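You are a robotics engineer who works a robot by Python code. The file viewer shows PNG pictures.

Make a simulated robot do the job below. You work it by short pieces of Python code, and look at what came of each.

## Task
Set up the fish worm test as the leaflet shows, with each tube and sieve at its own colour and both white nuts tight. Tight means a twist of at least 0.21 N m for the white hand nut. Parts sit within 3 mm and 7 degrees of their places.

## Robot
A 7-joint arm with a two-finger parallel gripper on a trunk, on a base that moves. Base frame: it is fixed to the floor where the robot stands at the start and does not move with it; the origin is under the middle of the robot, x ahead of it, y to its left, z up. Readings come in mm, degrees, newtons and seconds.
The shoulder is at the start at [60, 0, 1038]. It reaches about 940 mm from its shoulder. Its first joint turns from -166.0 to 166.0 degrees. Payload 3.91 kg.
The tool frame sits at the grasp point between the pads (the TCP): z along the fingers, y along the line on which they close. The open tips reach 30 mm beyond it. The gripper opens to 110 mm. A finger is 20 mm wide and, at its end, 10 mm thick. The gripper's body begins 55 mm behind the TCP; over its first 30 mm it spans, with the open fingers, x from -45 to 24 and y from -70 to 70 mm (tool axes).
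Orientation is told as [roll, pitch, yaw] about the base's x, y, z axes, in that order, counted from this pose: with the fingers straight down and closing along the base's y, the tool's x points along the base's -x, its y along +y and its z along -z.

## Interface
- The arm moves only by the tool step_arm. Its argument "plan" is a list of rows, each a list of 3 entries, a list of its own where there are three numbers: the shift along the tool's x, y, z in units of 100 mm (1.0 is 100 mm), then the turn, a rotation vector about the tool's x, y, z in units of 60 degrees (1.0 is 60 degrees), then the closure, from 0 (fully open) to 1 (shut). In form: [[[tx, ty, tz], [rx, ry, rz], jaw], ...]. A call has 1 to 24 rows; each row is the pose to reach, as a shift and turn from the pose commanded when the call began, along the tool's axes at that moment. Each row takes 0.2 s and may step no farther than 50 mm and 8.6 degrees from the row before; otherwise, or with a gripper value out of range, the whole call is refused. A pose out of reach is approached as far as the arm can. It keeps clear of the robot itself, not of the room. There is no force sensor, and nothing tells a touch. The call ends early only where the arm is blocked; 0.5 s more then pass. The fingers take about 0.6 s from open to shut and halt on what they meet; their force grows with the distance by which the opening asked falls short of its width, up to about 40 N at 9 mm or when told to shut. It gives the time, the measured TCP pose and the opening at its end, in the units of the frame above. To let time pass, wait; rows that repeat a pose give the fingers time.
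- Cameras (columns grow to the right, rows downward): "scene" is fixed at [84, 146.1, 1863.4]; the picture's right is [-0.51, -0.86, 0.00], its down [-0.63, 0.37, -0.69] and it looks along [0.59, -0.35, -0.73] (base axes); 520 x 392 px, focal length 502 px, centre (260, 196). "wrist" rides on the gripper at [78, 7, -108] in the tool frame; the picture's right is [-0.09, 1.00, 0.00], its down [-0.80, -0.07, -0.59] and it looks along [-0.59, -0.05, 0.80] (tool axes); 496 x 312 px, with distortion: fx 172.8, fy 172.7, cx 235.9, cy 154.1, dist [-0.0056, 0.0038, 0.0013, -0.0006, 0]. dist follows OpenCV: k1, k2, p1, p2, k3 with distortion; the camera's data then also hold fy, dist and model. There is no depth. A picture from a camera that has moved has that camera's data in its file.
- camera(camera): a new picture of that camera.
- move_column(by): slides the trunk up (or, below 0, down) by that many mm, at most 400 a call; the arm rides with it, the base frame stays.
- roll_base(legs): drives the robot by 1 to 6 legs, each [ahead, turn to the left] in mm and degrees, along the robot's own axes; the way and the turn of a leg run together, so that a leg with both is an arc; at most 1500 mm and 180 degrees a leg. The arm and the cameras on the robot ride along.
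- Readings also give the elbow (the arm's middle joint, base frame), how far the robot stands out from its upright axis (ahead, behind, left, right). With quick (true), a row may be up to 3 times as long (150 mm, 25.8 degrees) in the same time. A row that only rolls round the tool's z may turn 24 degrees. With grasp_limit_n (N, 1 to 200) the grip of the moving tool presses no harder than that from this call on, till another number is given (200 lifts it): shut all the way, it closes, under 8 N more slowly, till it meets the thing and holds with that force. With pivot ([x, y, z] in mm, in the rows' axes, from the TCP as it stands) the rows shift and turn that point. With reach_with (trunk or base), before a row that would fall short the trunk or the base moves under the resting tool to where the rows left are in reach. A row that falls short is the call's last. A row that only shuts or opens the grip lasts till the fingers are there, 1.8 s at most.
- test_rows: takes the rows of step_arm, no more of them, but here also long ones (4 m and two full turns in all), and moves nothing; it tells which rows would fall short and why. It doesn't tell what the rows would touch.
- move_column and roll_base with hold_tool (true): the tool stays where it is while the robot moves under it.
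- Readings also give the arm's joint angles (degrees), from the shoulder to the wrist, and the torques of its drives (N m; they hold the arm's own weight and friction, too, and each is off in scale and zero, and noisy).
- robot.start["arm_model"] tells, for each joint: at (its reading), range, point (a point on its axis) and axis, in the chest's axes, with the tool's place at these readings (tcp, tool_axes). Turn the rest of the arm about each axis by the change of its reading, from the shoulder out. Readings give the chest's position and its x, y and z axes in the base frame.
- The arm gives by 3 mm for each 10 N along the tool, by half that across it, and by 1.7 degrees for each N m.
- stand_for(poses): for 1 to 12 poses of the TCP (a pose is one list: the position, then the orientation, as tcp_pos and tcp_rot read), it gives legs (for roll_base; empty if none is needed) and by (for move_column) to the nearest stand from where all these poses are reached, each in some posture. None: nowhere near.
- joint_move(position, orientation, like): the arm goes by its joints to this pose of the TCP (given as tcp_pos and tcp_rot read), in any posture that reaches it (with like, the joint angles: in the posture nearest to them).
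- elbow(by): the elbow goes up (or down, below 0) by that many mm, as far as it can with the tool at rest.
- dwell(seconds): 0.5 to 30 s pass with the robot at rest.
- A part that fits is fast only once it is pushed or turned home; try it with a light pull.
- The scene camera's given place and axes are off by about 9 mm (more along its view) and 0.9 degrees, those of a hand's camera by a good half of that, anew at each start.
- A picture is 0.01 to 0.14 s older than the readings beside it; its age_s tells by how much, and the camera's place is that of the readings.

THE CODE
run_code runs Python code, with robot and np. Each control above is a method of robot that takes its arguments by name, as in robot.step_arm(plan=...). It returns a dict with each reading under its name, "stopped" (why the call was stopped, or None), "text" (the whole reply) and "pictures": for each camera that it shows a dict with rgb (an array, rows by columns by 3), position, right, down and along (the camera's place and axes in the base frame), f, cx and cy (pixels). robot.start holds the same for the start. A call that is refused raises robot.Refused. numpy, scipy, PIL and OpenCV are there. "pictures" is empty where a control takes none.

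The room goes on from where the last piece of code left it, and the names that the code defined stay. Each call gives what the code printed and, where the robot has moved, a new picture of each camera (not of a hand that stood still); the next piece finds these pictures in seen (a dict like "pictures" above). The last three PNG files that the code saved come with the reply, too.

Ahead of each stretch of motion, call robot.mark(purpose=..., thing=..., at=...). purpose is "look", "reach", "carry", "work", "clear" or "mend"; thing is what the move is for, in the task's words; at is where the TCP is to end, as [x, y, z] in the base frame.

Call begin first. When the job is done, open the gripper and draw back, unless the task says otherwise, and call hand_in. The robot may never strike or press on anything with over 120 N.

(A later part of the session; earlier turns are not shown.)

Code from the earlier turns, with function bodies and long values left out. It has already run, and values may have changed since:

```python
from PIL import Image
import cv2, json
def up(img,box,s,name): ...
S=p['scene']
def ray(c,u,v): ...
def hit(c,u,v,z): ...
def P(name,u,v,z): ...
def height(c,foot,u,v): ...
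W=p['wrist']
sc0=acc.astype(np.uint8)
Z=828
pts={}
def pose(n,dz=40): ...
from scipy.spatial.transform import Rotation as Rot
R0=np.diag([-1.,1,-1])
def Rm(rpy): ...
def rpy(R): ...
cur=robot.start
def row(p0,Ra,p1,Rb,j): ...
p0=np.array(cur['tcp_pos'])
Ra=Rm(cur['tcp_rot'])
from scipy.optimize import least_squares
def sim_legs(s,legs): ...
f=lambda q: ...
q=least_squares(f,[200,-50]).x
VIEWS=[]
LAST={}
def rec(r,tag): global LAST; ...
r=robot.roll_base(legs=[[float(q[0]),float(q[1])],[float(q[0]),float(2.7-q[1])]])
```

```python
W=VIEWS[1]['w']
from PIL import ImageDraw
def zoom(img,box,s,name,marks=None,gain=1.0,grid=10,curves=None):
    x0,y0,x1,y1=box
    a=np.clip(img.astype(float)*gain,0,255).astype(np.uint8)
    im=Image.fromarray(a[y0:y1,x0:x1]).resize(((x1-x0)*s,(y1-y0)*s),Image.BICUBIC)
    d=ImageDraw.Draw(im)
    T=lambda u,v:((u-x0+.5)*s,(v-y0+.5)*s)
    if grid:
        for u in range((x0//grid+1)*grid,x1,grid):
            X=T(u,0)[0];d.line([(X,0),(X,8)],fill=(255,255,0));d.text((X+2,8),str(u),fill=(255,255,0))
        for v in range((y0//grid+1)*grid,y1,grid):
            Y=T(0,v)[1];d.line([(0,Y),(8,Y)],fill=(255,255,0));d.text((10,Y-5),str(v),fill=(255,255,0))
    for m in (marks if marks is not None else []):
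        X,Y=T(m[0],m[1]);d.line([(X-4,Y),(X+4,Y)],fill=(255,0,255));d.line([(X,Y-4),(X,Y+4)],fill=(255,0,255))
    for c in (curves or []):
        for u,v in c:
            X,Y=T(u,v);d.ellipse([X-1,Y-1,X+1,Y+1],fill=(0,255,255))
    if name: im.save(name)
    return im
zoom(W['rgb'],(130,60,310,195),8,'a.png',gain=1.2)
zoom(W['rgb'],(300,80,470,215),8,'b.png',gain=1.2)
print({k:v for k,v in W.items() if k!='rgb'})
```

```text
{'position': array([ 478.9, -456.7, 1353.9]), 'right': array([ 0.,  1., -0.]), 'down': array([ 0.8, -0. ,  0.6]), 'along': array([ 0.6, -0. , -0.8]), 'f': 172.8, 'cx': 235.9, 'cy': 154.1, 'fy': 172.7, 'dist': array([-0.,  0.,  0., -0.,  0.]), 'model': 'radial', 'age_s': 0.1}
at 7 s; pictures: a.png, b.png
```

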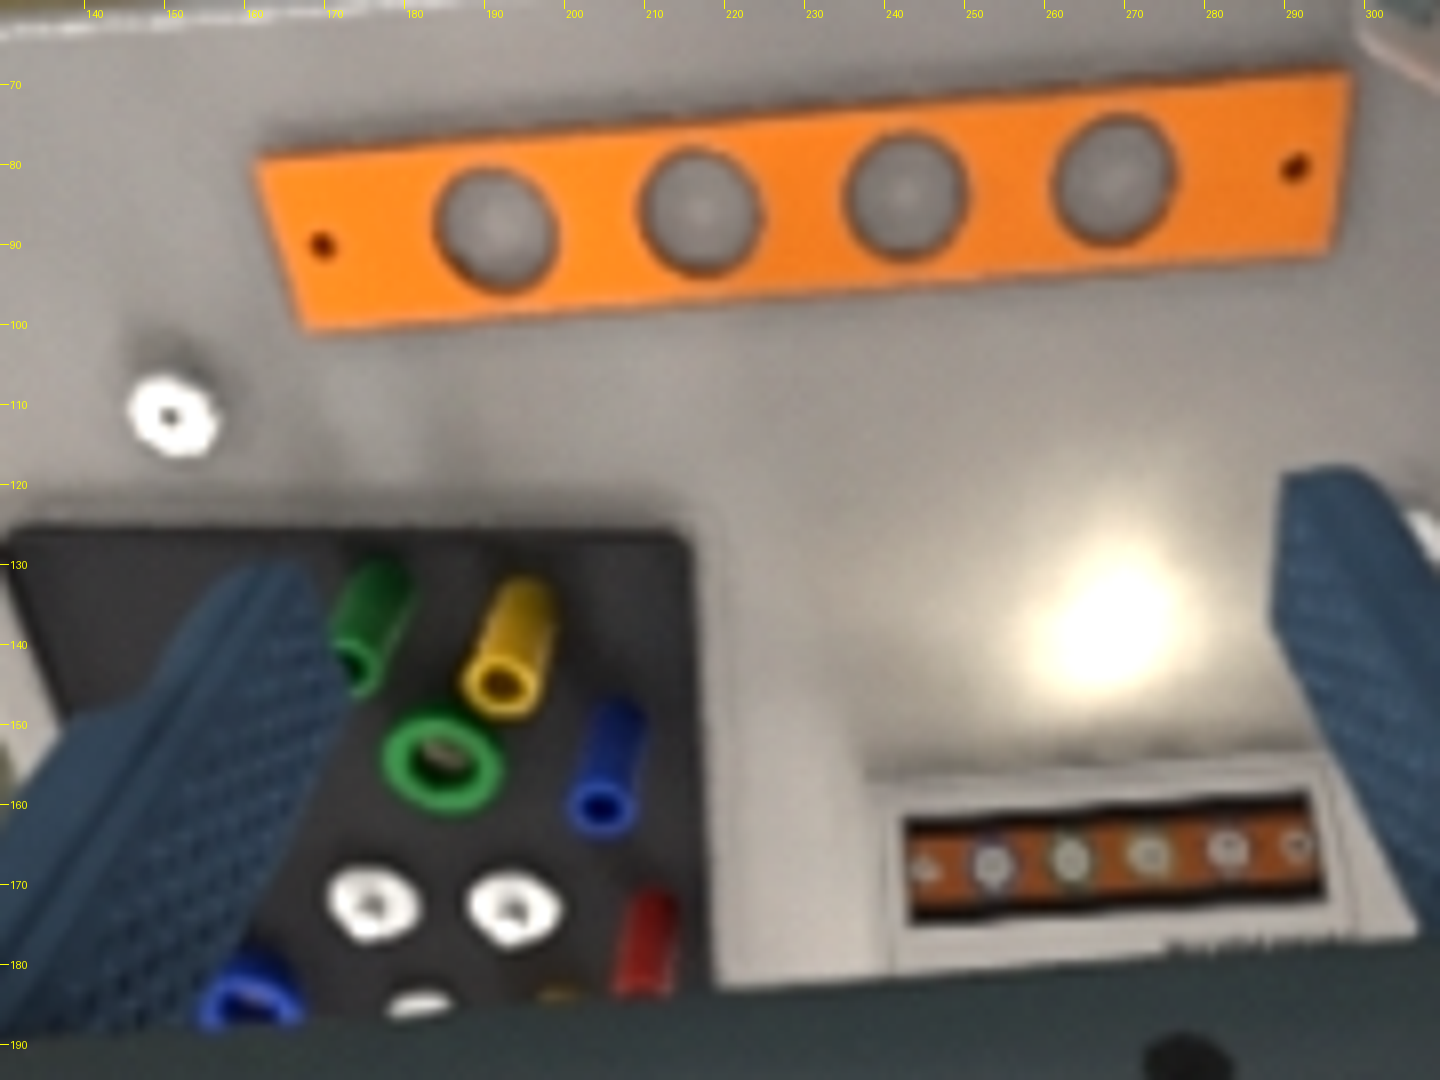

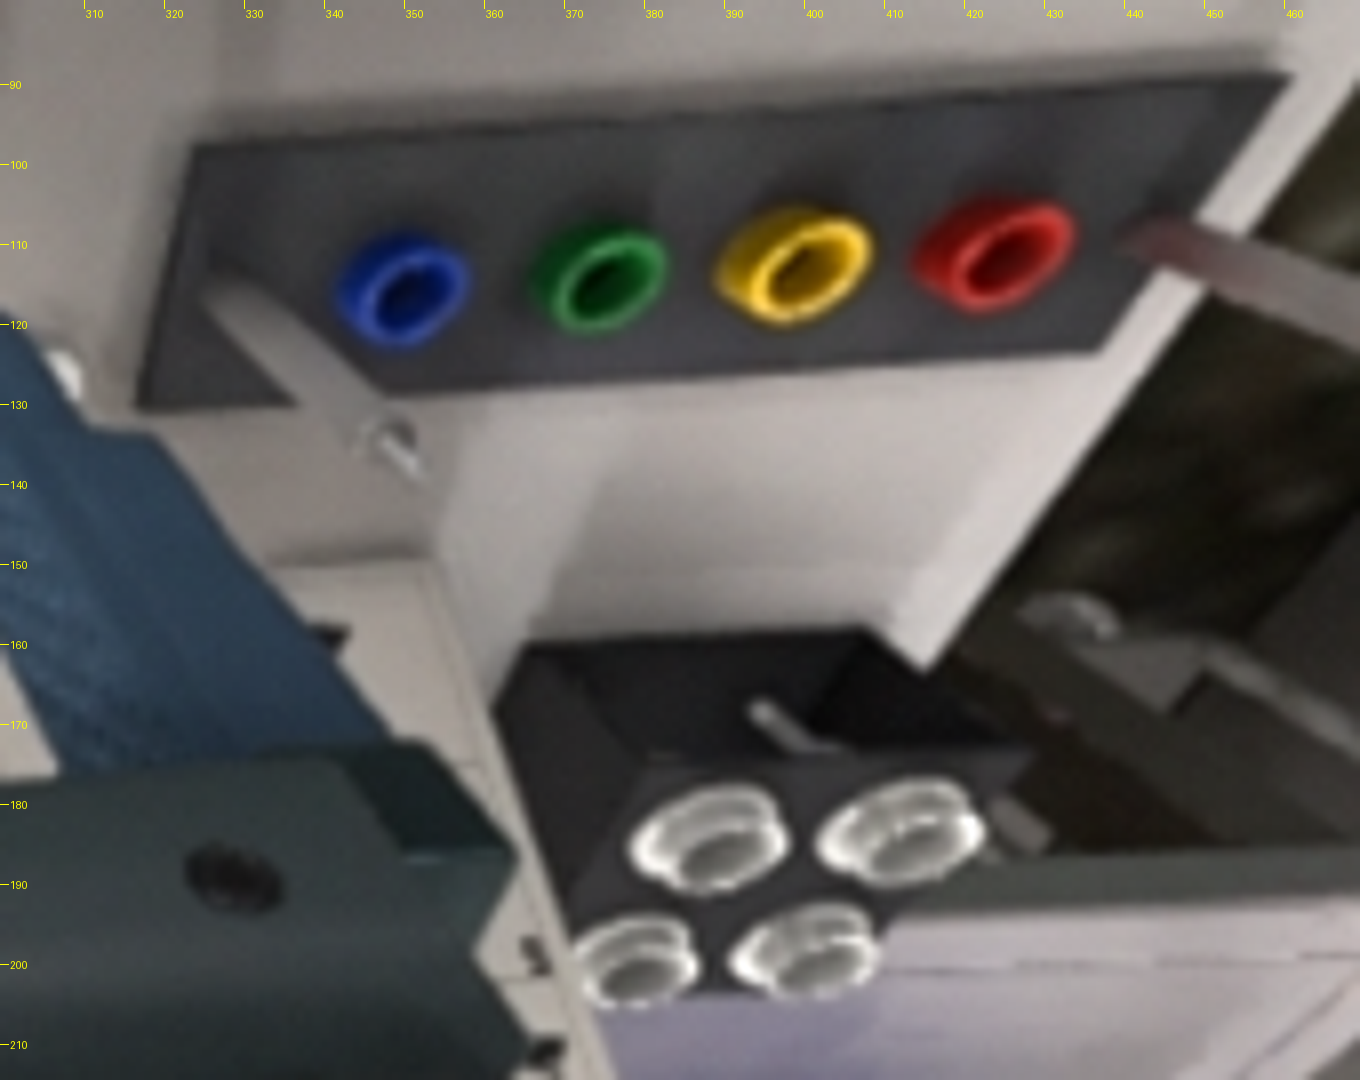

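```python
np.set_printoptions(precision=2,suppress=True)
def camR(c): return np.array([c['right'],c['down'],c['along']],float).T
def orth(M):
    U,_,Vt=np.linalg.svd(M);return U@Vt
for V in VIEWS:
    print(V['R'].T@(V['w']['position']-V['p']), Rot.from_matrix(orth(V['R'].T@camR(V['w']))).as_rotvec(degrees=True))
def tri(obs):
    A=np.zeros((3,3));b=np.zeros(3)
    for o,d in obs:
        M=np.eye(3)-np.outer(d,d);A+=M;b+=M@o
    X=np.linalg.solve(A,b)
    return X,[round(float(np.linalg.norm(np.cross(X-o,d))),1) for o,d in obs]
A_=lambda x,y:(130+x/8,60+y/8);B_=lambda x,y:(300+x/8,80+y/8);S_=lambda x,y:(x/3,y/3)
corr={'plR':(A_(322,245),S_(1226,640)),'plL':(A_(1295,167),S_(919,821)),'h4':(A_(495,230),S_(1175,670)),'h1':(A_(1114,180),S_(980,786)),
'nut2':(A_(170,416),S_(1241,564)),'ty':(A_(501,683),S_(1085,513)),'tb':(A_(602,807),S_(1016,483)),'sg':(A_(442,764),S_(1072,480)),
'kb':(B_(413,291),S_(648,816)),'kg':(B_(605,280),S_(566,859)),'ky':(B_(808,268),S_(482,906)),'kr':(B_(1010,256),S_(391,955)),
'bc3':(B_(193,146),S_(773,828)),'bc2':(B_(1292,75),S_(323,1080)),'bc1':(B_(1102,351),S_(265,970)),'postR':(B_(388,440),S_(712,706)),
'f4':(B_(722,860),S_(308,655)),'f1':(B_(922,850),S_(205,697)),'f3':(B_(636,980),S_(269,591)),'f2':(B_(812,972),S_(172,633))}
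for n,(a,b) in corr.items():
    print(n,*tri([(W['position'],ray(W,*a)),(S['position'],ray(S,*b))]))
```

```text
[  77.89    6.31 -107.98] [-27.71 -30.11  91.56]
[  78.91    6.89 -108.56] [-27.66 -30.2   91.41]
plR [ 618.21 -628.65  887.06] [8.8, 8.8]
plL [ 609.33 -303.64  861.08] [10.0, 10.0]
h4 [ 617.67 -572.87  879.68] [9.3, 9.3]
h1 [ 611.65 -365.03  862.75] [9.9, 9.9]
nut2 [ 670.91 -690.16  901.6 ] [9.0, 9.0]
ty [ 779.51 -595.15  914.53] [10.3, 10.3]
tb [ 846.74 -567.05  909.24] [10.9, 10.9]
sg [ 848.38 -641.39  876.3 ] [11.8, 11.8]
kb [ 710.99 -113.68  877.73] [11.1, 11.1]
kg [709.1  -41.87 875.5 ] [11.2, 11.2]
ky [704.45  30.06 876.06] [10.2, 10.2]
kr [701.68 103.29 874.38] [9.9, 9.9]
bc3 [ 662.26 -200.32  857.85] [12.0, 12.0]
bc2 [643.47 177.93 857.8 ] [10.3, 10.3]
bc1 [751.08 187.48 854.59] [9.1, 9.1]
postR [ 713.89 -173.91  976.13] [8.5, 8.5]
f4 [946.11  69.39 946.12] [8.6, 8.6]
f1 [942.56 152.46 946.89] [10.0, 10.0]
f3 [1032.89   74.7   943.18] [9.2, 9.2]
f2 [1029.87  156.77  941.43] [8.7, 8.7]
at 7 s; pictures: none, as the robot has not moved
```

```python
from scipy.spatial.transform import Slerp
CMD=dict(p=np.array(LAST['tcp_pos'],float),R=Rm(LAST['tcp_rot']),j=0.0)
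def J(gap): return float(np.clip(1-gap/110,0,1))
def Y(yaw): return Rm([0,0,yaw])
def send(poses,tag,**kw):
    rows=[row(CMD['p'],CMD['R'],p_,R_,j_) for p_,R_,j_ in poses]
    r=robot.step_arm(plan=rows,**kw)
    CMD['p'],CMD['R'],CMD['j']=np.array(poses[-1][0],float),poses[-1][1],poses[-1][2]
    rec(r,tag)
    e=np.array(r['tcp_pos'])-CMD['p']
    print('   err',e,'rot',Rot.from_matrix(Rm(r['tcp_rot'])@CMD['R'].T).as_rotvec(degrees=True),'tq',r['joint torques'],'q',r['joint angles'],'trunk',r['trunk travel left (down, up)'])
    if r['stopped']: print(r['text'])
    return r
def path(wps,vmax=46,acc=22,blend=30,vend=None,start=None):
    # wps: (pos, R or None, jaw or None); rounded corners, eased speed
    st=start or (CMD['p'],CMD['R'],CMD['j'])
    Ps=[np.array(st[0],float)];Rs=[st[1]];Js=[st[2]]
    for w in wps:
        Ps.append(np.array(w[0],float));Rs.append(Rs[-1] if len(w)<2 or w[1] is None else w[1]);Js.append(Js[-1] if len(w)<3 or w[2] is None else w[2])
    L=[max(np.linalg.norm(Ps[i+1]-Ps[i]),np.degrees(Rot.from_matrix(Rs[i].T@Rs[i+1]).magnitude())*46/8.0,1e-3) for i in range(len(Ps)-1)]
    s=np.r_[0,np.cumsum(L)];Ps=np.array(Ps);sl=Slerp(s,Rot.from_matrix(Rs))
    lin=lambda t:np.array([np.interp(t,s,Ps[:,k]) for k in range(3)])
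    def pos(t):
        for i in range(1,len(s)-1):
            b=min(blend,L[i-1]/2,L[i]/2)
            if abs(t-s[i])<b:
                a=(t-s[i]+b)/(2*b);return (1-a)**2*lin(s[i]-b)+2*a*(1-a)*Ps[i]+a*a*lin(s[i]+b)
        return lin(t)
    ve=vend or acc*0.6
    for n in range(1,200):
        v=np.array([min(vmax,acc*(i+0.8),ve+acc*0.8*(n-1-i)) for i in range(n)],float)
        if v.sum()>=s[-1]-1e-6:break
    ts=np.minimum(np.cumsum(v)/v.sum()*s[-1],s[-1])
    return [(pos(t),sl(t).as_matrix(),float(np.interp(t,s,Js))) for t in ts]
def go(wps,tag,extra=(),kw={},**k):
    ps=path(wps,**k)+list(extra)
    while len(ps)>24:
        send(ps[:24],tag+'_part',**kw);ps=ps[24:]
    return send(ps,tag,**kw)
robot.mark(purpose='reach',thing='yellow tube',at=[785,-598,910])
r=go([([700,-545,1100],Y(-10),0)],'in1')
```

```text
2 in1 t 8.9 [699.2, -546.0, 1098.5] [0.2, 0.1, -9.8] gap 110.1 stop None
   err [-0.8 -1.  -1.5] rot [0.21 0.06 0.2 ] tq [-0.45, -20.43, -2.01, -6.65, -0.03, -0.05, -0.04] q [24.2, 22.8, -43.2, 109.5, 19.0, 55.2, -62.8] trunk [-581.0, 29.0]
at 9 s; pictures: scene, wrist
```

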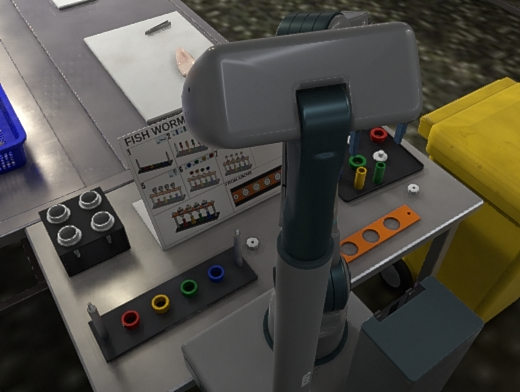

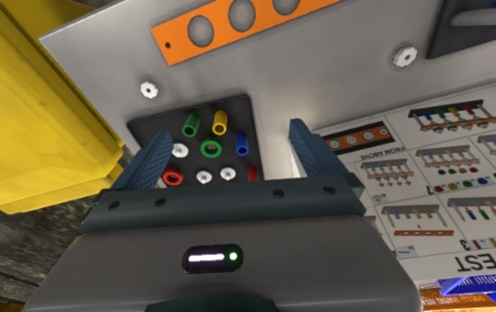

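```python
W=VIEWS[2]['w']
zoom(W['rgb'],(120,0,300,190),7,'a.png',gain=1.1)
im=zoom(W['rgb'],(310,85,496,290),6,None,gain=1.4,grid=0);im.rotate(180).save('b.png')
zoom(W['rgb'],(370,0,496,90),8,'c.png',gain=1.1)
```

```text
at 9 s; pictures: a.png, b.png, c.png
```

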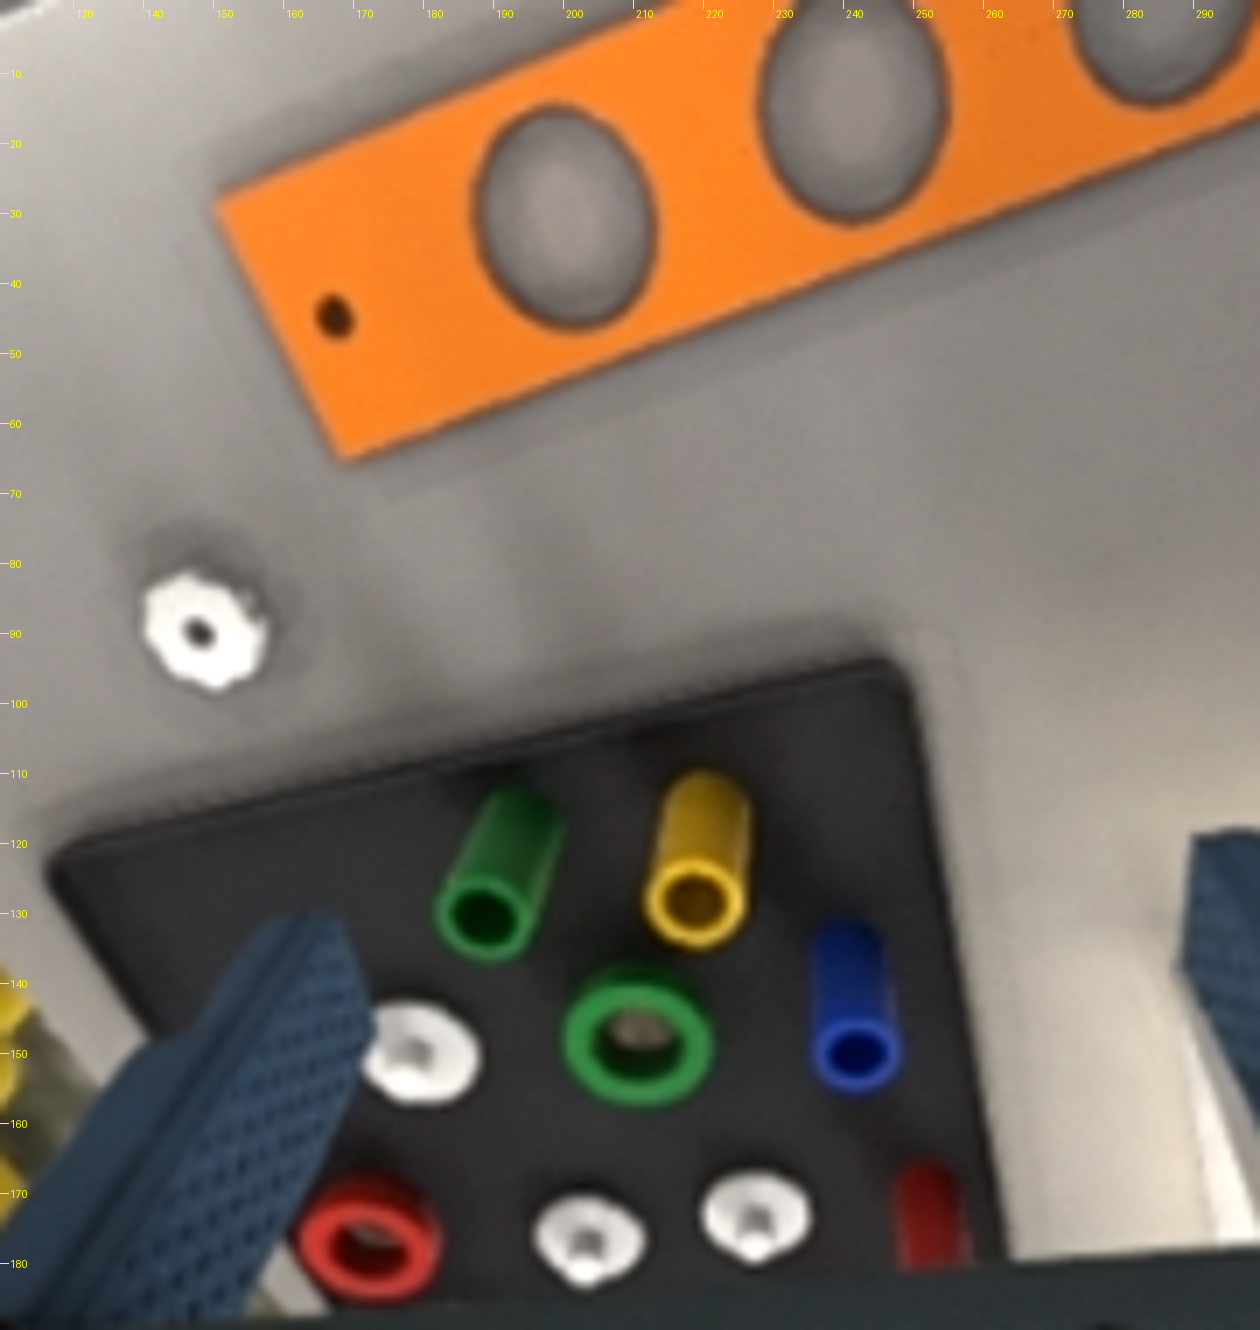

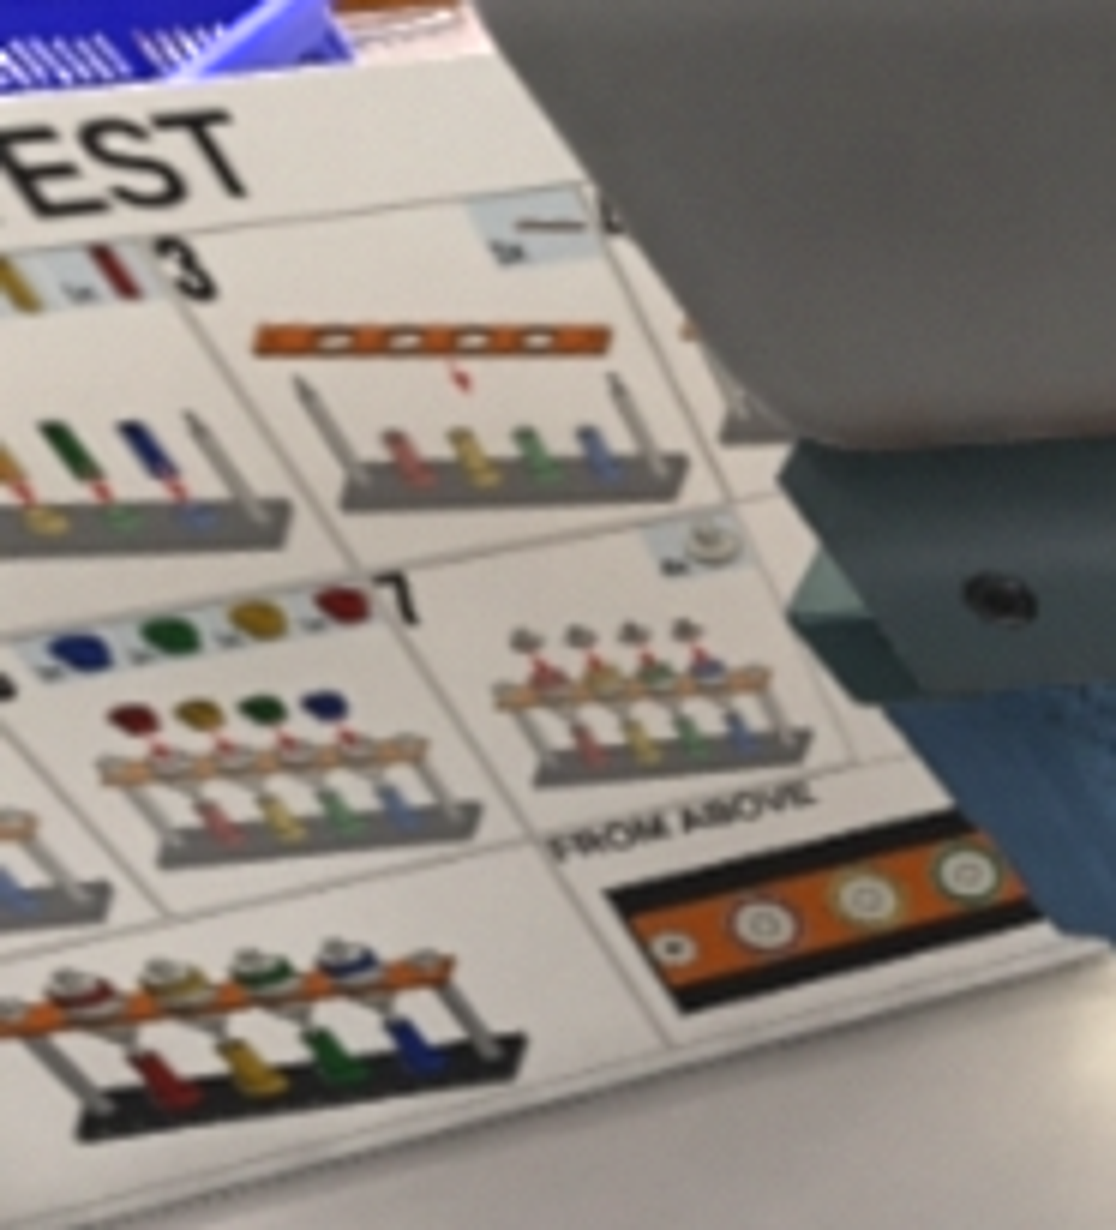

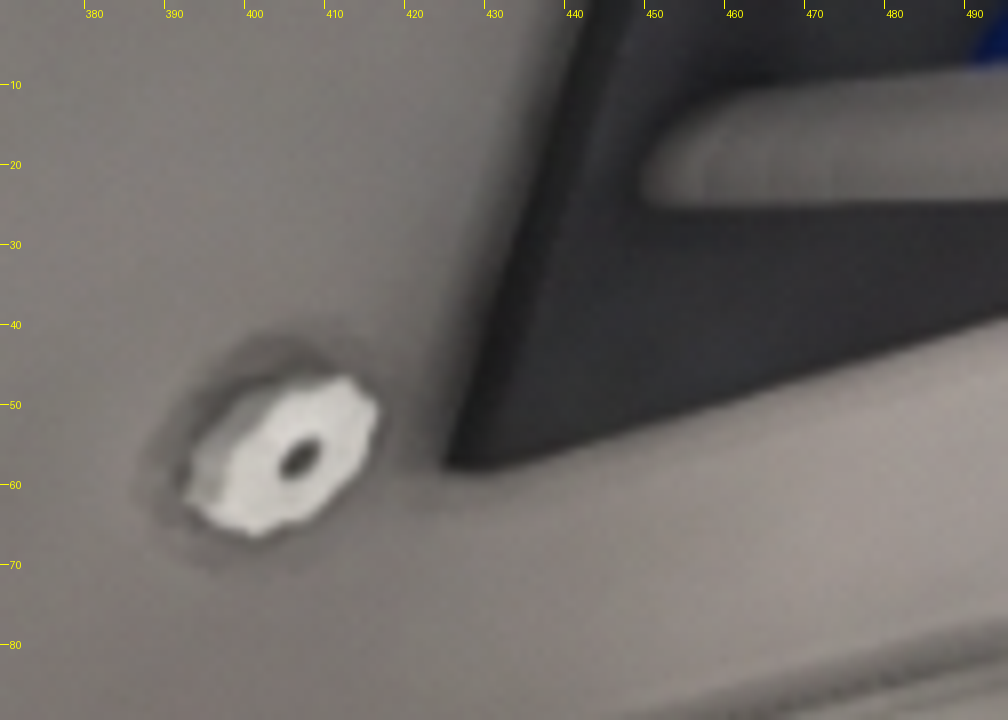

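```python
for V in VIEWS:
    print(V['R'].T@(V['w']['position']-V['p']), Rot.from_matrix(orth(V['R'].T@camR(V['w']))).as_rotvec(degrees=True))
TM=np.array([78.3,6.7,-108.2])
RM=Rot.from_matrix([orth(V['R'].T@camR(V['w'])) for V in VIEWS]).mean().as_matrix()
DIST=np.array(W['dist'],float)
def projW(Xc):
    Xc=np.atleast_2d(Xc);x=Xc[:,0]/Xc[:,2];y=Xc[:,1]/Xc[:,2];r2=x*x+y*y
    k=1+DIST[0]*r2+DIST[1]*r2*r2
    xd=x*k+2*DIST[2]*x*y+DIST[3]*(r2+2*x*x);yd=y*k+DIST[2]*(r2+2*y*y)+2*DIST[3]*x*y
    return np.c_[172.8*xd+235.9,172.7*yd+154.1]
tips=np.array([[10,-55,30],[-10,-55,30],[10,55,30],[-10,55,30],[10,-65,30],[10,65,30],[10,-55,-20],[-10,-55,0],[10,55,-20],[-10,55,0.]])
uv=projW((tips-TM)@RM);print(uv)
a=zoom(W['rgb'],(130,110,190,190),12,None,marks=uv,gain=1.8);b=zoom(W['rgb'],(275,105,335,185),12,None,marks=uv,gain=1.8)
def hcat(ims,name):
    o=Image.new('RGB',(sum(i.width for i in ims),max(i.height for i in ims)));x=0
    for i in ims:o.paste(i,(x,0));x+=i.width
    o.save(name)
hcat([a,b],'a.png')
```

```text
[  77.89    6.31 -107.98] [-27.71 -30.11  91.56]
[  78.91    6.89 -108.56] [-27.66 -30.2   91.41]
[  78.72    7.92 -109.24] [-27.7  -30.16  91.52]
[[173.85 128.25]
 [180.07 146.66]
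 [298.35 118.24]
 [295.67 138.02]
 [162.98 129.14]
 [310.11 117.32]
 [152.13 164.03]
 [170.64 167.04]
 [321.47 152.13]
 [306.24 157.7 ]]
at 9 s; pictures: a.png
```

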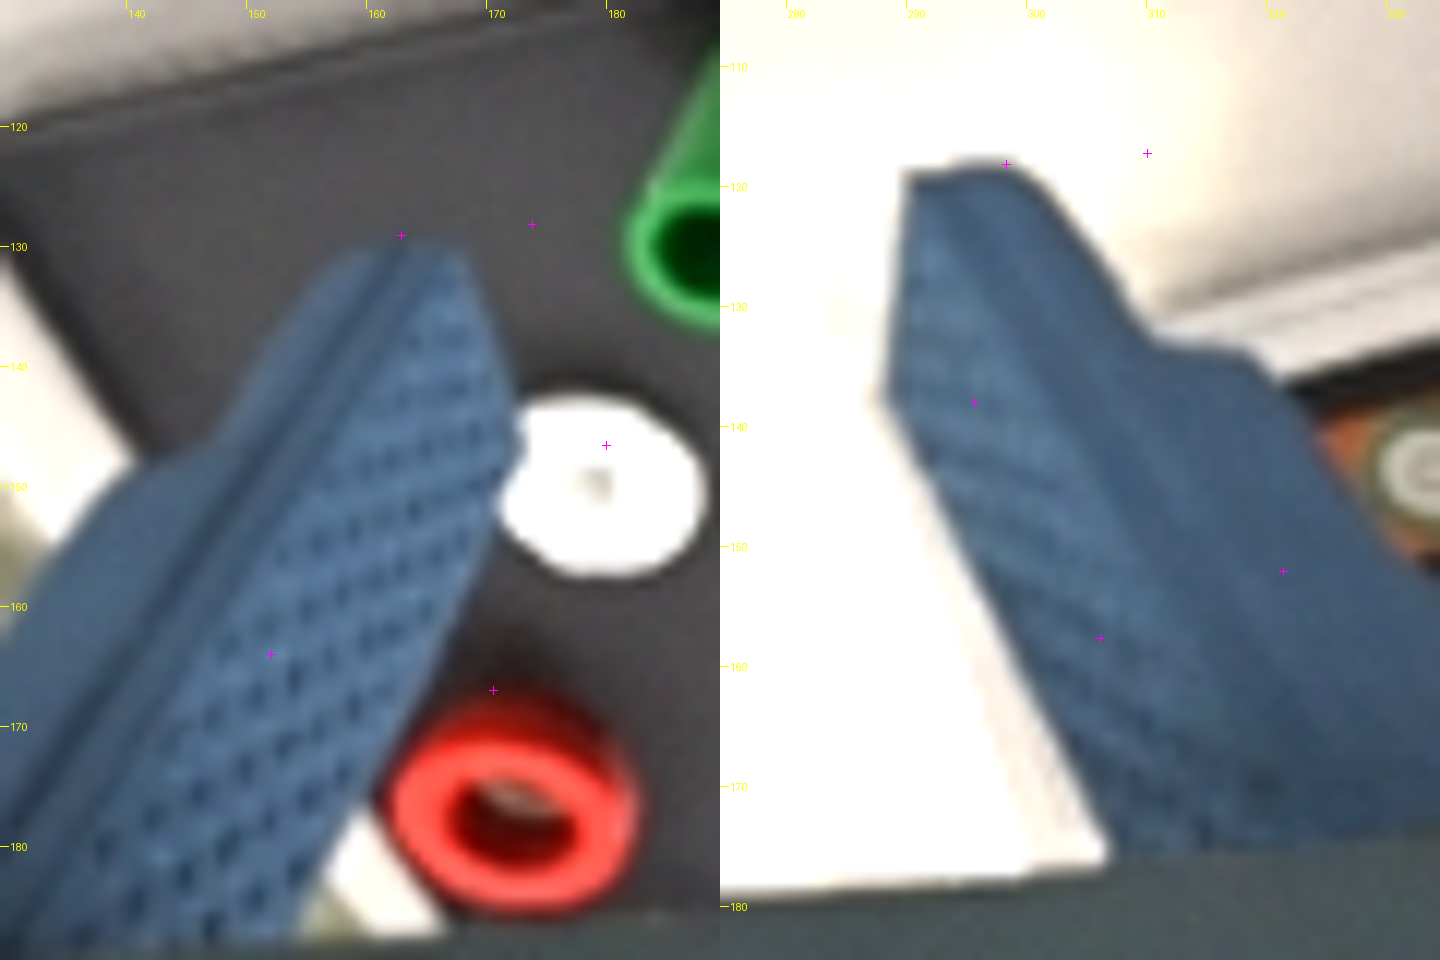

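```python
OBS=[]  # (view or 'S', name, u, v, sigma)
for n,(a,b) in corr.items():
    OBS.append((1,n,*a,0.4));OBS.append(('S',n,*b,0.5))
OBS+= [(1,'h3',*A_(701,212),.4),(1,'h2',*A_(906,196),.4),('S','h3',*S_(1112,707),.5),('S','h2',*S_(1048,745),.5),
 (1,'pc3',*A_(254,157),.5),(1,'pc4',*A_(304,333),.5),('S','pc3',*S_(1262,655),.6),('S','pc4',*S_(1216,613),.6),
 (1,'tg',*A_(348,666),.6),('S','tg',*S_(1142,496),.5),('S','nut1',*S_(757,726),.5),('S','sr',*S_(1136,400),.5)]
C_=lambda x,y:(120+x/7,y/7)
OBS+=[(2,'plR',*C_(335,316),.3),(2,'h4',*C_(565,218),.6),(2,'pc3',*C_(213,203),.5),(2,'pc4',*C_(342,466),.5),(2,'nut2',*C_(199,633),.3),
 (2,'tg',*C_(486,917),.3),(2,'ty',*C_(696,902),.3),(2,'tb',*C_(857,1053),.3),(2,'sg',*C_(637,1044),.4),(2,'sr',*C_(369,1250),.4),(2,'nut1',370+299/8,459/8,.3)]
FOBS=[([10,-55,30],168.6,130.3),([-10,-55,30],173.7,147.1),([10,55,30],290.25,119.3),([-10,55,30],288.5,138.3)]
CAL=dict(w=np.zeros(6),s=np.zeros(6))
def mount(w=None):
    w=CAL['w'] if w is None else w
    return TM+w[:3],RM@Rot.from_rotvec(w[3:],degrees=True).as_matrix()
def toolpose(i):
    V=VIEWS[i]
    Rc=orth(camR(V['w']))@RM.T
    R=Rot.from_matrix([Rc,V['R']]).mean().as_matrix()
    return 0.5*(V['p']+V['w']['position']-R@TM),R
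def campose(i,w=None,dv=None,s=None):
    if i=='S':
        s=CAL['s'] if s is None else s
        return S['position']+s[:3],orth(camR(S))@Rot.from_rotvec(s[3:],degrees=True).as_matrix()
    if 'tp' not in VIEWS[i]: VIEWS[i]['tp']=toolpose(i)
    p_,R=VIEWS[i]['tp'];t,Rr=mount(w)
    if dv is None: dv=VIEWS[i].get('dv',np.zeros(6))
    p_=p_+dv[:3];R=Rot.from_rotvec(dv[3:],degrees=True).as_matrix()@R
    return p_+R@t,R@Rr
def proj(i,X,cp=None):
    o,R=cp or campose(i);Xc=(np.atleast_2d(X)-o)@R
    if i=='S': return np.c_[S['f']*Xc[:,0]/Xc[:,2]+260,S['f']*Xc[:,1]/Xc[:,2]+196]
    return projW(Xc)
KW=np.array([[172.8,0,235.9],[0,172.7,154.1],[0,0,1]])
def rayv(i,u,v):
    o,R=campose(i)
    if i=='S': x,y=(u-260)/S['f'],(v-196)/S['f']
    else: x,y=cv2.undistortPoints(np.array([[[u,v]]],float),KW,DIST)[0,0]
    d=R@np.array([x,y,1]);return o,d/np.linalg.norm(d)
def hitv(i,u,v,z):
    o,d=rayv(i,u,v);return o+d*(z-o[2])/d[2]
PT={}
GROUPS=[['plR','plL','h1','h2','h3','h4','pc3','pc4'],['kr','ky','kg','kb'],['ty','tb','tg'],['nut1','nut2'],['f1','f2','f3','f4'],['bc1','bc2','bc3'],['sg','sr']]
def BA():
    names=sorted({o[1] for o in OBS});vs=sorted({o[0] for o in OBS if o[0]!='S'})
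    for n in names:
        if n not in PT: PT[n]=tri([rayv(o[0],o[2],o[3]) for o in OBS if o[1]==n])[0]
    x0=np.r_[CAL['w'],CAL['s'],np.zeros(6*len(vs)),np.concatenate([PT[n] for n in names])]
    def f(x):
        w,s=x[:6],x[6:12];dv={v:x[12+6*k:18+6*k] for k,v in enumerate(vs)};Xs=dict(zip(names,x[12+6*len(vs):].reshape(-1,3)))
        cps={v:campose(v,w,dv[v]) for v in vs};cps['S']=campose('S',s=s)
        r=[(proj(o[0],Xs[o[1]],cps[o[0]])[0]-o[2:4])/o[4] for o in OBS]
        t,Rr=mount(w)
        r+=[(projW((np.array(X)-t)@Rr)[0]-(u,v))/0.5 for X,u,v in FOBS]
        r+=[w/[4,4,4,.4,.4,.4],s/[8,8,8,.7,.7,.7]]+[d/[.4,.4,.4,.06,.06,.06] for d in dv.values()]
        for g in GROUPS:
            z=np.array([Xs[n][2] for n in g if n in Xs]);r.append((z-z.mean())/0.2)
        return np.concatenate(r)
    s=least_squares(f,x0,loss='soft_l1',f_scale=2);x=s.x
    sd=np.sqrt(np.diag(np.linalg.inv(s.jac.T@s.jac)))
    CAL['w'],CAL['s']=x[:6],x[6:12]
    print('w',x[:6],sd[:6],'\ns',x[6:12],'rms',np.sqrt(np.mean(s.fun**2)))
    for k,v in enumerate(vs): VIEWS[v]['dv']=x[12+6*k:18+6*k];print(v,VIEWS[v]['dv'])
    for k,n in enumerate(names):
        PT[n]=x[12+6*len(vs)+3*k:][:3];print(n,PT[n],sd[12+6*len(vs)+3*k:][:3])
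    print('finger',s.fun[2*len(OBS):2*len(OBS)+2*len(FOBS)]*.5)
    print([(o[0],o[1],s.fun[2*k:2*k+2]) for k,o in enumerate(OBS) if np.abs(s.fun[2*k:2*k+2]).max()>2])
BA()
```

```text
w [ 1.64  5.86 -1.36 -0.13  0.12  0.29] [0.71 0.6  0.78 0.22 0.17 0.19] 
s [-7.97 -3.98 -0.94 -0.59  0.03  0.31] rms 0.5150358844145669
1 [-0.02  0.06 -0.06  0.    0.   -0.01]
2 [ 0.04 -0.05  0.07  0.   -0.    0.  ]
bc1 [742.28 189.13 858.42] [3.57 4.48 3.45]
bc2 [636.19 182.1  858.48] [3.18 4.46 3.44]
bc3 [ 652.77 -195.58  858.43] [2.26 2.18 3.44]
f1 [932.17 152.33 949.16] [4.23 4.31 3.55]
f2 [1014.14  153.78  949.07] [4.8  4.38 3.55]
f3 [1017.46   72.93  949.1 ] [4.57 3.84 3.55]
f4 [933.94  69.26 949.14] [4.04 3.76 3.55]
h1 [ 603.66 -359.79  856.62] [1.71 1.47 2.8 ]
h2 [ 607.37 -431.75  856.63] [1.6  1.32 2.8 ]
h3 [ 610.96 -502.98  856.63] [1.52 1.3  2.8 ]
h4 [ 614.42 -575.2   856.64] [1.28 1.19 2.8 ]
kb [ 702.04 -109.5   877.4 ] [2.53 2.59 3.24]
kg [699.88 -38.51 877.38] [2.72 3.01 3.24]
kr [693.07 105.75 877.36] [3.08 3.94 3.24]
ky [695.86  33.37 877.39] [2.87 3.46 3.24]
nut1 [ 744.71 -233.49  863.05] [1.95 2.35 2.48]
nut2 [ 676.36 -707.41  863.06] [1.3  1.76 2.49]
pc3 [ 589.6  -653.28  856.61] [1.29 1.48 2.8 ]
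pc4 [ 648.63 -651.5   856.62] [1.32 1.48 2.8 ]
plL [ 601.08 -298.1   856.62] [1.82 1.68 2.8 ]
plR [ 617.94 -636.92  856.63] [1.18 1.28 2.8 ]
postR [ 703.46 -170.99  977.97] [2.32 2.22 3.  ]
sg [ 831.22 -632.4   878.79] [4.04 2.6  5.97]
sr [ 892.91 -761.99  878.79] [4.94 4.59 5.97]
tb [ 829.07 -558.3   913.77] [2.46 1.15 3.44]
tg [ 757.11 -645.95  913.77] [1.83 1.63 3.44]
ty [ 767.69 -588.74  913.76] [1.91 1.2  3.44]
finger [-0.64 -0.72  0.88  0.52  0.11 -0.13 -0.16  0.26]
[]
at 9 s; pictures: none, as the robot has not moved
```

```python
r=go([([767,-589,975],Y(15),J(50))],'above ty')
i=len(VIEWS)-1
zoom(VIEWS[i]['w']['rgb'],(130,0,350,190),6,'a.png',gain=1.2,marks=[proj(i,X)[0]-.5 for X in PT.values()])
```

```text
3 above ty t 10.6 [767.6, -588.4, 972.7] [0.2, -0.1, 14.8] gap 49.7 stop None
   err [ 0.6  0.6 -2.3] rot [ 0.22 -0.05 -0.2 ] tq [-1.05, -30.37, -2.68, -5.77, -0.02, -0.08, 0.07] q [35.9, 41.4, -27.5, 99.2, 25.3, 45.8, -86.7] trunk [-581.0, 29.0]
at 11 s; pictures: scene, wrist, a.png
```

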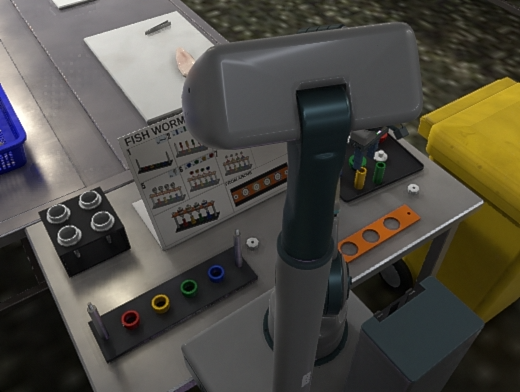

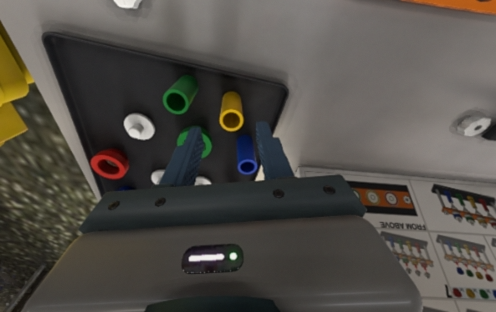

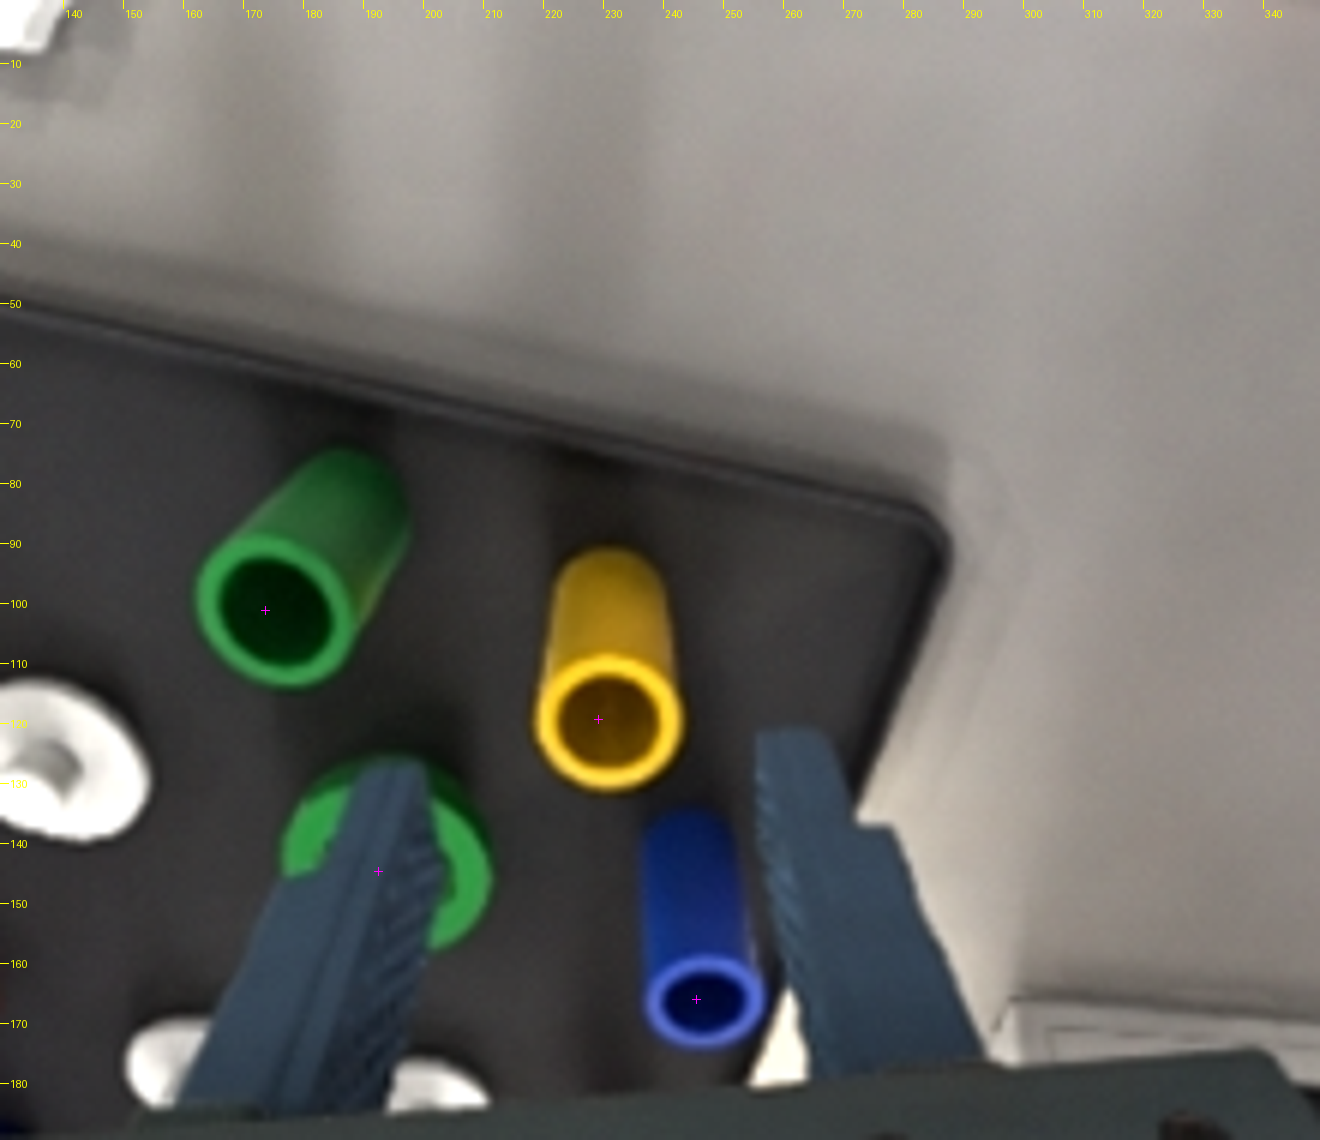

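```python
from scipy.ndimage import map_coordinates, gaussian_filter1d
def getimg(i): return (sc0 if i=='S' else VIEWS[i]['w']['rgb']).astype(float)
def chan(img,ch):
    R_,G_,B_=img[...,0],img[...,1],img[...,2]
    return {'l':img.mean(2),'m':img.max(2),'r':R_,'g':G_,'b':B_,'o':R_-B_,'w':img.min(2),'R':R_-G_,'G':G_-R_,'B':B_-R_}[ch]
def fitc(i,X0,r0,sign,ch='m',ang=(0,360),win=2.5,fixr=False,iters=3,n=72,mask=None,fixz=True,show=None):
    # sign +1: brighter outside; angles about base z
    I=chan(getimg(i),ch);X=np.array(X0,float);r=r0;cp=campose(i)
    angs=[ang] if np.isscalar(ang[0]) else ang
    a=np.radians(np.concatenate([np.linspace(a0,a1,max(4,int(n*(a1-a0)/360)),endpoint=False) for a0,a1 in angs]));e=np.c_[np.cos(a),np.sin(a),0*a]
    for it in range(iters):
        w_=win if it==0 else max(win*0.6,1.0)
        ts=np.linspace(-w_,w_,41);pts_=[];wt=[]
        for k in range(len(a)):
            uv=proj(i,X+np.outer(r+ts,e[k]),cp)
            if uv.min()<1 or uv[:,0].max()>I.shape[1]-1 or uv[:,1].max()>I.shape[0]-1: continue
            if mask is not None and not mask(*uv[20]): continue
            v=map_coordinates(I,[uv[:,1]-.5,uv[:,0]-.5],order=3 if False else 1)
            pxl=np.linalg.norm(uv[1]-uv[0])
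            g=sign*np.gradient(gaussian_filter1d(v,min(0.45/pxl,8),mode='nearest'))/pxl
            m=int(np.argmax(g))
            if m in(0,40) or g[m]<3: continue
            d=0.5*(g[m-1]-g[m+1])/(g[m-1]-2*g[m]+g[m+1]-1e-9)
            pts_.append(X[:2]+e[k,:2]*(r+ts[m]+d*(ts[1]-ts[0])));wt.append(g[m])
        if len(pts_)<5: print('fit failed');return X,r,0,9
        pts_=np.array(pts_);wt=np.minimum(np.array(wt)/np.median(wt),1.0)
        s=least_squares(lambda q:wt*(np.linalg.norm(pts_-q[:2],axis=1)-(r0 if fixr else q[2])),[X[0],X[1],r],loss='cauchy',f_scale=0.25)
        X[:2]=s.x[:2];r=r0 if fixr else s.x[2]
    if show is not None: show.append(proj(i,np.c_[pts_,np.full(len(pts_),X[2])],cp)-.5)
    return X,round(float(r),2),len(pts_),round(float(np.median(np.abs(s.fun))),2)
def setobs(i,n,X,sig=0.25):
    global OBS
    OBS=[o for o in OBS if not(o[0]==i and o[1]==n)];OBS.append((i,n,*proj(i,X)[0],sig))
def circ(i,X,r,n=60):
    a=np.linspace(0,2*np.pi,n,endpoint=False);return proj(i,np.array(X)+r*np.c_[np.cos(a),np.sin(a),0*a])-.5
cv=[]
for n,(u,v) in {'ty':(609,721),'tg':(274,611),'tb':(705,1001)}.items():
    X=hitv(3,130+u/6,v/6,914)
    a=fitc(3,X,8.5,+1,show=cv);b=fitc(3,X,12,-1,show=cv);print(n,a,b);setobs(3,n,(a[0]+b[0])/2)
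    a=fitc(2,PT[n],8.5,+1);b=fitc(2,PT[n],12,-1);print(n,a,b);setobs(2,n,(a[0]+b[0])/2)
for n in ('h3','h4'):
    a=fitc(2,PT[n],22,+1,'o');print(n,a);setobs(2,n,a[0])
for n in ('h1','h2','h3','h4'):
    for i in (1,'S'):
        a=fitc(i,PT[n],22,+1,'o',win=4);print(n,a);setobs(i,n,a[0],.3)
a=zoom(VIEWS[3]['w']['rgb'],(150,70,290,190),8,'a.png',gain=1.2,curves=cv)
zoom(VIEWS[3]['w']['rgb'],(440,100,496,150),12,'b.png',gain=1.2,marks=[proj(3,PT['nut1'])[0]-.5])
```

```text
ty (array([ 768.12, -586.79,  914.  ]), 9.14, 72, 0.07) (array([ 768.25, -586.7 ,  914.  ]), 12.74, 72, 0.06)
ty (array([ 768.2 , -588.82,  913.76]), 8.58, 72, 0.13) (array([ 768.27, -589.06,  913.76]), 13.18, 72, 0.12)
tg (array([ 757.37, -644.2 ,  914.  ]), 9.17, 72, 0.06) (array([ 757.39, -644.24,  914.  ]), 12.66, 72, 0.07)
tg (array([ 757.49, -646.49,  913.77]), 8.52, 72, 0.15) (array([ 757.38, -646.62,  913.77]), 13.29, 72, 0.12)
tb (array([ 829.62, -556.5 ,  914.  ]), 8.77, 72, 0.07) (array([ 829.59, -556.39,  914.  ]), 12.87, 72, 0.13)
tb (array([ 829.4 , -558.24,  913.77]), 7.85, 72, 0.1) (array([ 829.5 , -558.42,  913.77]), 13.43, 72, 0.13)
h3 (array([ 611.84, -503.65,  856.63]), 22.05, 55, 0.07)
h4 (array([ 615.27, -574.83,  856.64]), 22.08, 72, 0.07)
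h1 (array([ 604.18, -359.82,  856.62]), 21.51, 72, 0.13)
h1 (array([ 602.64, -359.23,  856.62]), 21.62, 72, 0.13)
h2 (array([ 607.88, -431.36,  856.63]), 21.63, 72, 0.15)
h2 (array([ 606.32, -431.07,  856.63]), 21.64, 72, 0.12)
h3 (array([ 611.52, -502.96,  856.63]), 21.7, 72, 0.13)
h3 (array([ 609.89, -502.74,  856.63]), 21.53, 72, 0.15)
h4 (array([ 615.1 , -574.67,  856.64]), 21.75, 72, 0.16)
h4 (array([ 613.74, -574.85,  856.64]), 21.45, 72, 0.15)
at 11 s; pictures: a.png, b.png
```

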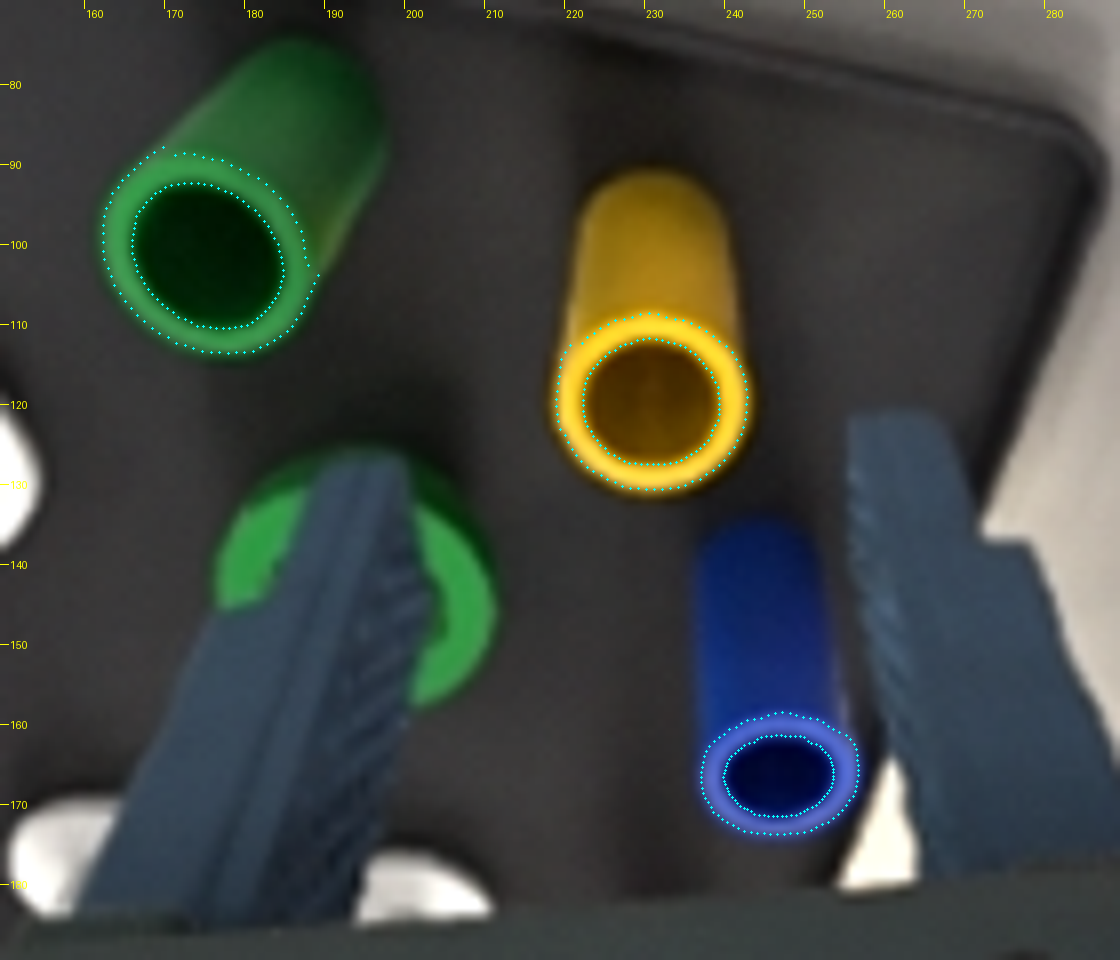

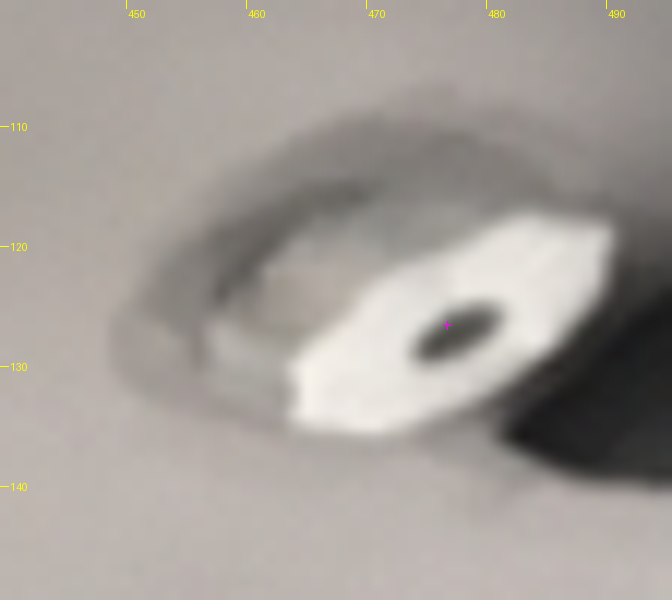

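```python
OBS.append((3,'nut1',440+457/12,100+332/12,.3))
X=hitv(3,130-34/6+0,5,863)
FOBS+= [([10,-24.85,30],150+406/8,70+455/8),([10,24.85,30],150+847/8,70+413/8)]
a=fitc(3,hitv(3,110,165,879),14,+1);b=fitc(3,a[0],22,-1,win=4);print(a,b);setobs(3,'sr',a[0],.4)
BA()
# tube feet
for n in ('ty','tg','tb'):
    for z in (850,852,854,856): print(n,z,fitc(3,[*PT[n][:2],z],12.4,-1,ang=(110,230),fixr=True)[0][:2]-PT[n][:2])
```

```text
(array([ 891.4 , -759.21,  879.  ]), 14.45, 72, 0.1) (array([ 894.04, -760.89,  879.  ]), 24.47, 72, 0.11)
w [ 1.72  5.29 -1.69 -0.09  0.32  0.27] [0.52 0.45 0.66 0.15 0.13 0.18] 
s [-7.41 -4.92 -0.93 -0.63 -0.04  0.26] rms 0.5373385625648952
1 [ 0.04 -0.01 -0.04 -0.02 -0.01 -0.01]
2 [ 0.09  0.42 -0.02  0.04 -0.    0.01]
3 [-0.12 -0.39  0.06 -0.02 -0.    0.01]
bc1 [740.48 189.72 860.5 ] [2.87 3.12 2.54]
bc2 [634.55 182.55 860.56] [2.62 3.09 2.54]
bc3 [ 651.74 -194.82  860.49] [1.87 1.75 2.54]
f1 [930.27 153.22 950.85] [3.32 3.09 2.6 ]
f2 [1012.08  154.78  950.77] [3.75 3.19 2.6 ]
f3 [1015.49   74.03  950.8 ] [3.52 2.81 2.6 ]
f4 [932.16  70.23 950.83] [3.16 2.73 2.6 ]
h1 [ 603.79 -358.89  855.88] [1.18 1.08 1.74]
h2 [ 607.59 -430.65  855.88] [1.06 1.   1.74]
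h3 [ 611.57 -502.55  855.86] [0.77 0.81 1.73]
h4 [ 615.21 -574.05  855.88] [0.72 0.84 1.74]
kb [ 701.04 -108.62  879.02] [2.   1.86 2.32]
kg [698.77 -37.68 879.  ] [2.18 2.15 2.32]
kr [691.67 106.5  879.  ] [2.49 2.73 2.32]
ky [694.61  34.16 879.02] [2.3  2.42 2.32]
nut1 [ 743.98 -232.09  864.23] [1.28 1.57 1.47]
nut2 [ 676.42 -705.48  864.24] [0.92 1.36 1.49]
pc3 [ 589.89 -652.6   855.87] [0.9  1.23 1.74]
pc4 [ 649.02 -650.7   855.88] [0.96 1.21 1.74]
plL [ 601.17 -297.16  855.89] [1.43 1.36 1.74]
plR [ 618.18 -636.15  855.9 ] [0.77 1.03 1.74]
postR [ 702.94 -170.02  978.69] [1.88 1.66 2.35]
sg [ 832.62 -631.7   876.93] [3.19 2.03 4.59]
sr [ 893.91 -760.96  876.92] [4.28 3.59 4.59]
tb [ 828.75 -556.82  914.92] [1.32 0.64 1.72]
tg [ 756.98 -644.49  914.93] [0.89 0.72 1.73]
ty [ 767.59 -587.23  914.93] [0.92 0.52 1.73]
finger [-0.56 -0.81  0.91  0.44  0.   -0.08 -0.31  0.26  0.01 -0.17  0.12  0.44]
[]
ty 850 [1.44 0.03]
ty 852 [ 0.86 -0.09]
ty 854 [ 0.28 -0.2 ]
ty 856 [-0.3  -0.32]
tg 850 [ 1.2  -1.27]
tg 852 [ 0.71 -0.88]
tg 854 [ 0.22 -0.47]
tg 856 [-0.27 -0.05]
tb 850 [ 2.48 -0.25]
tb 852 [ 1.59 -0.74]
tb 854 [ 0.6  -1.31]
tb 856 [-0.47 -1.73]
at 11 s; pictures: none, as the robot has not moved
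```

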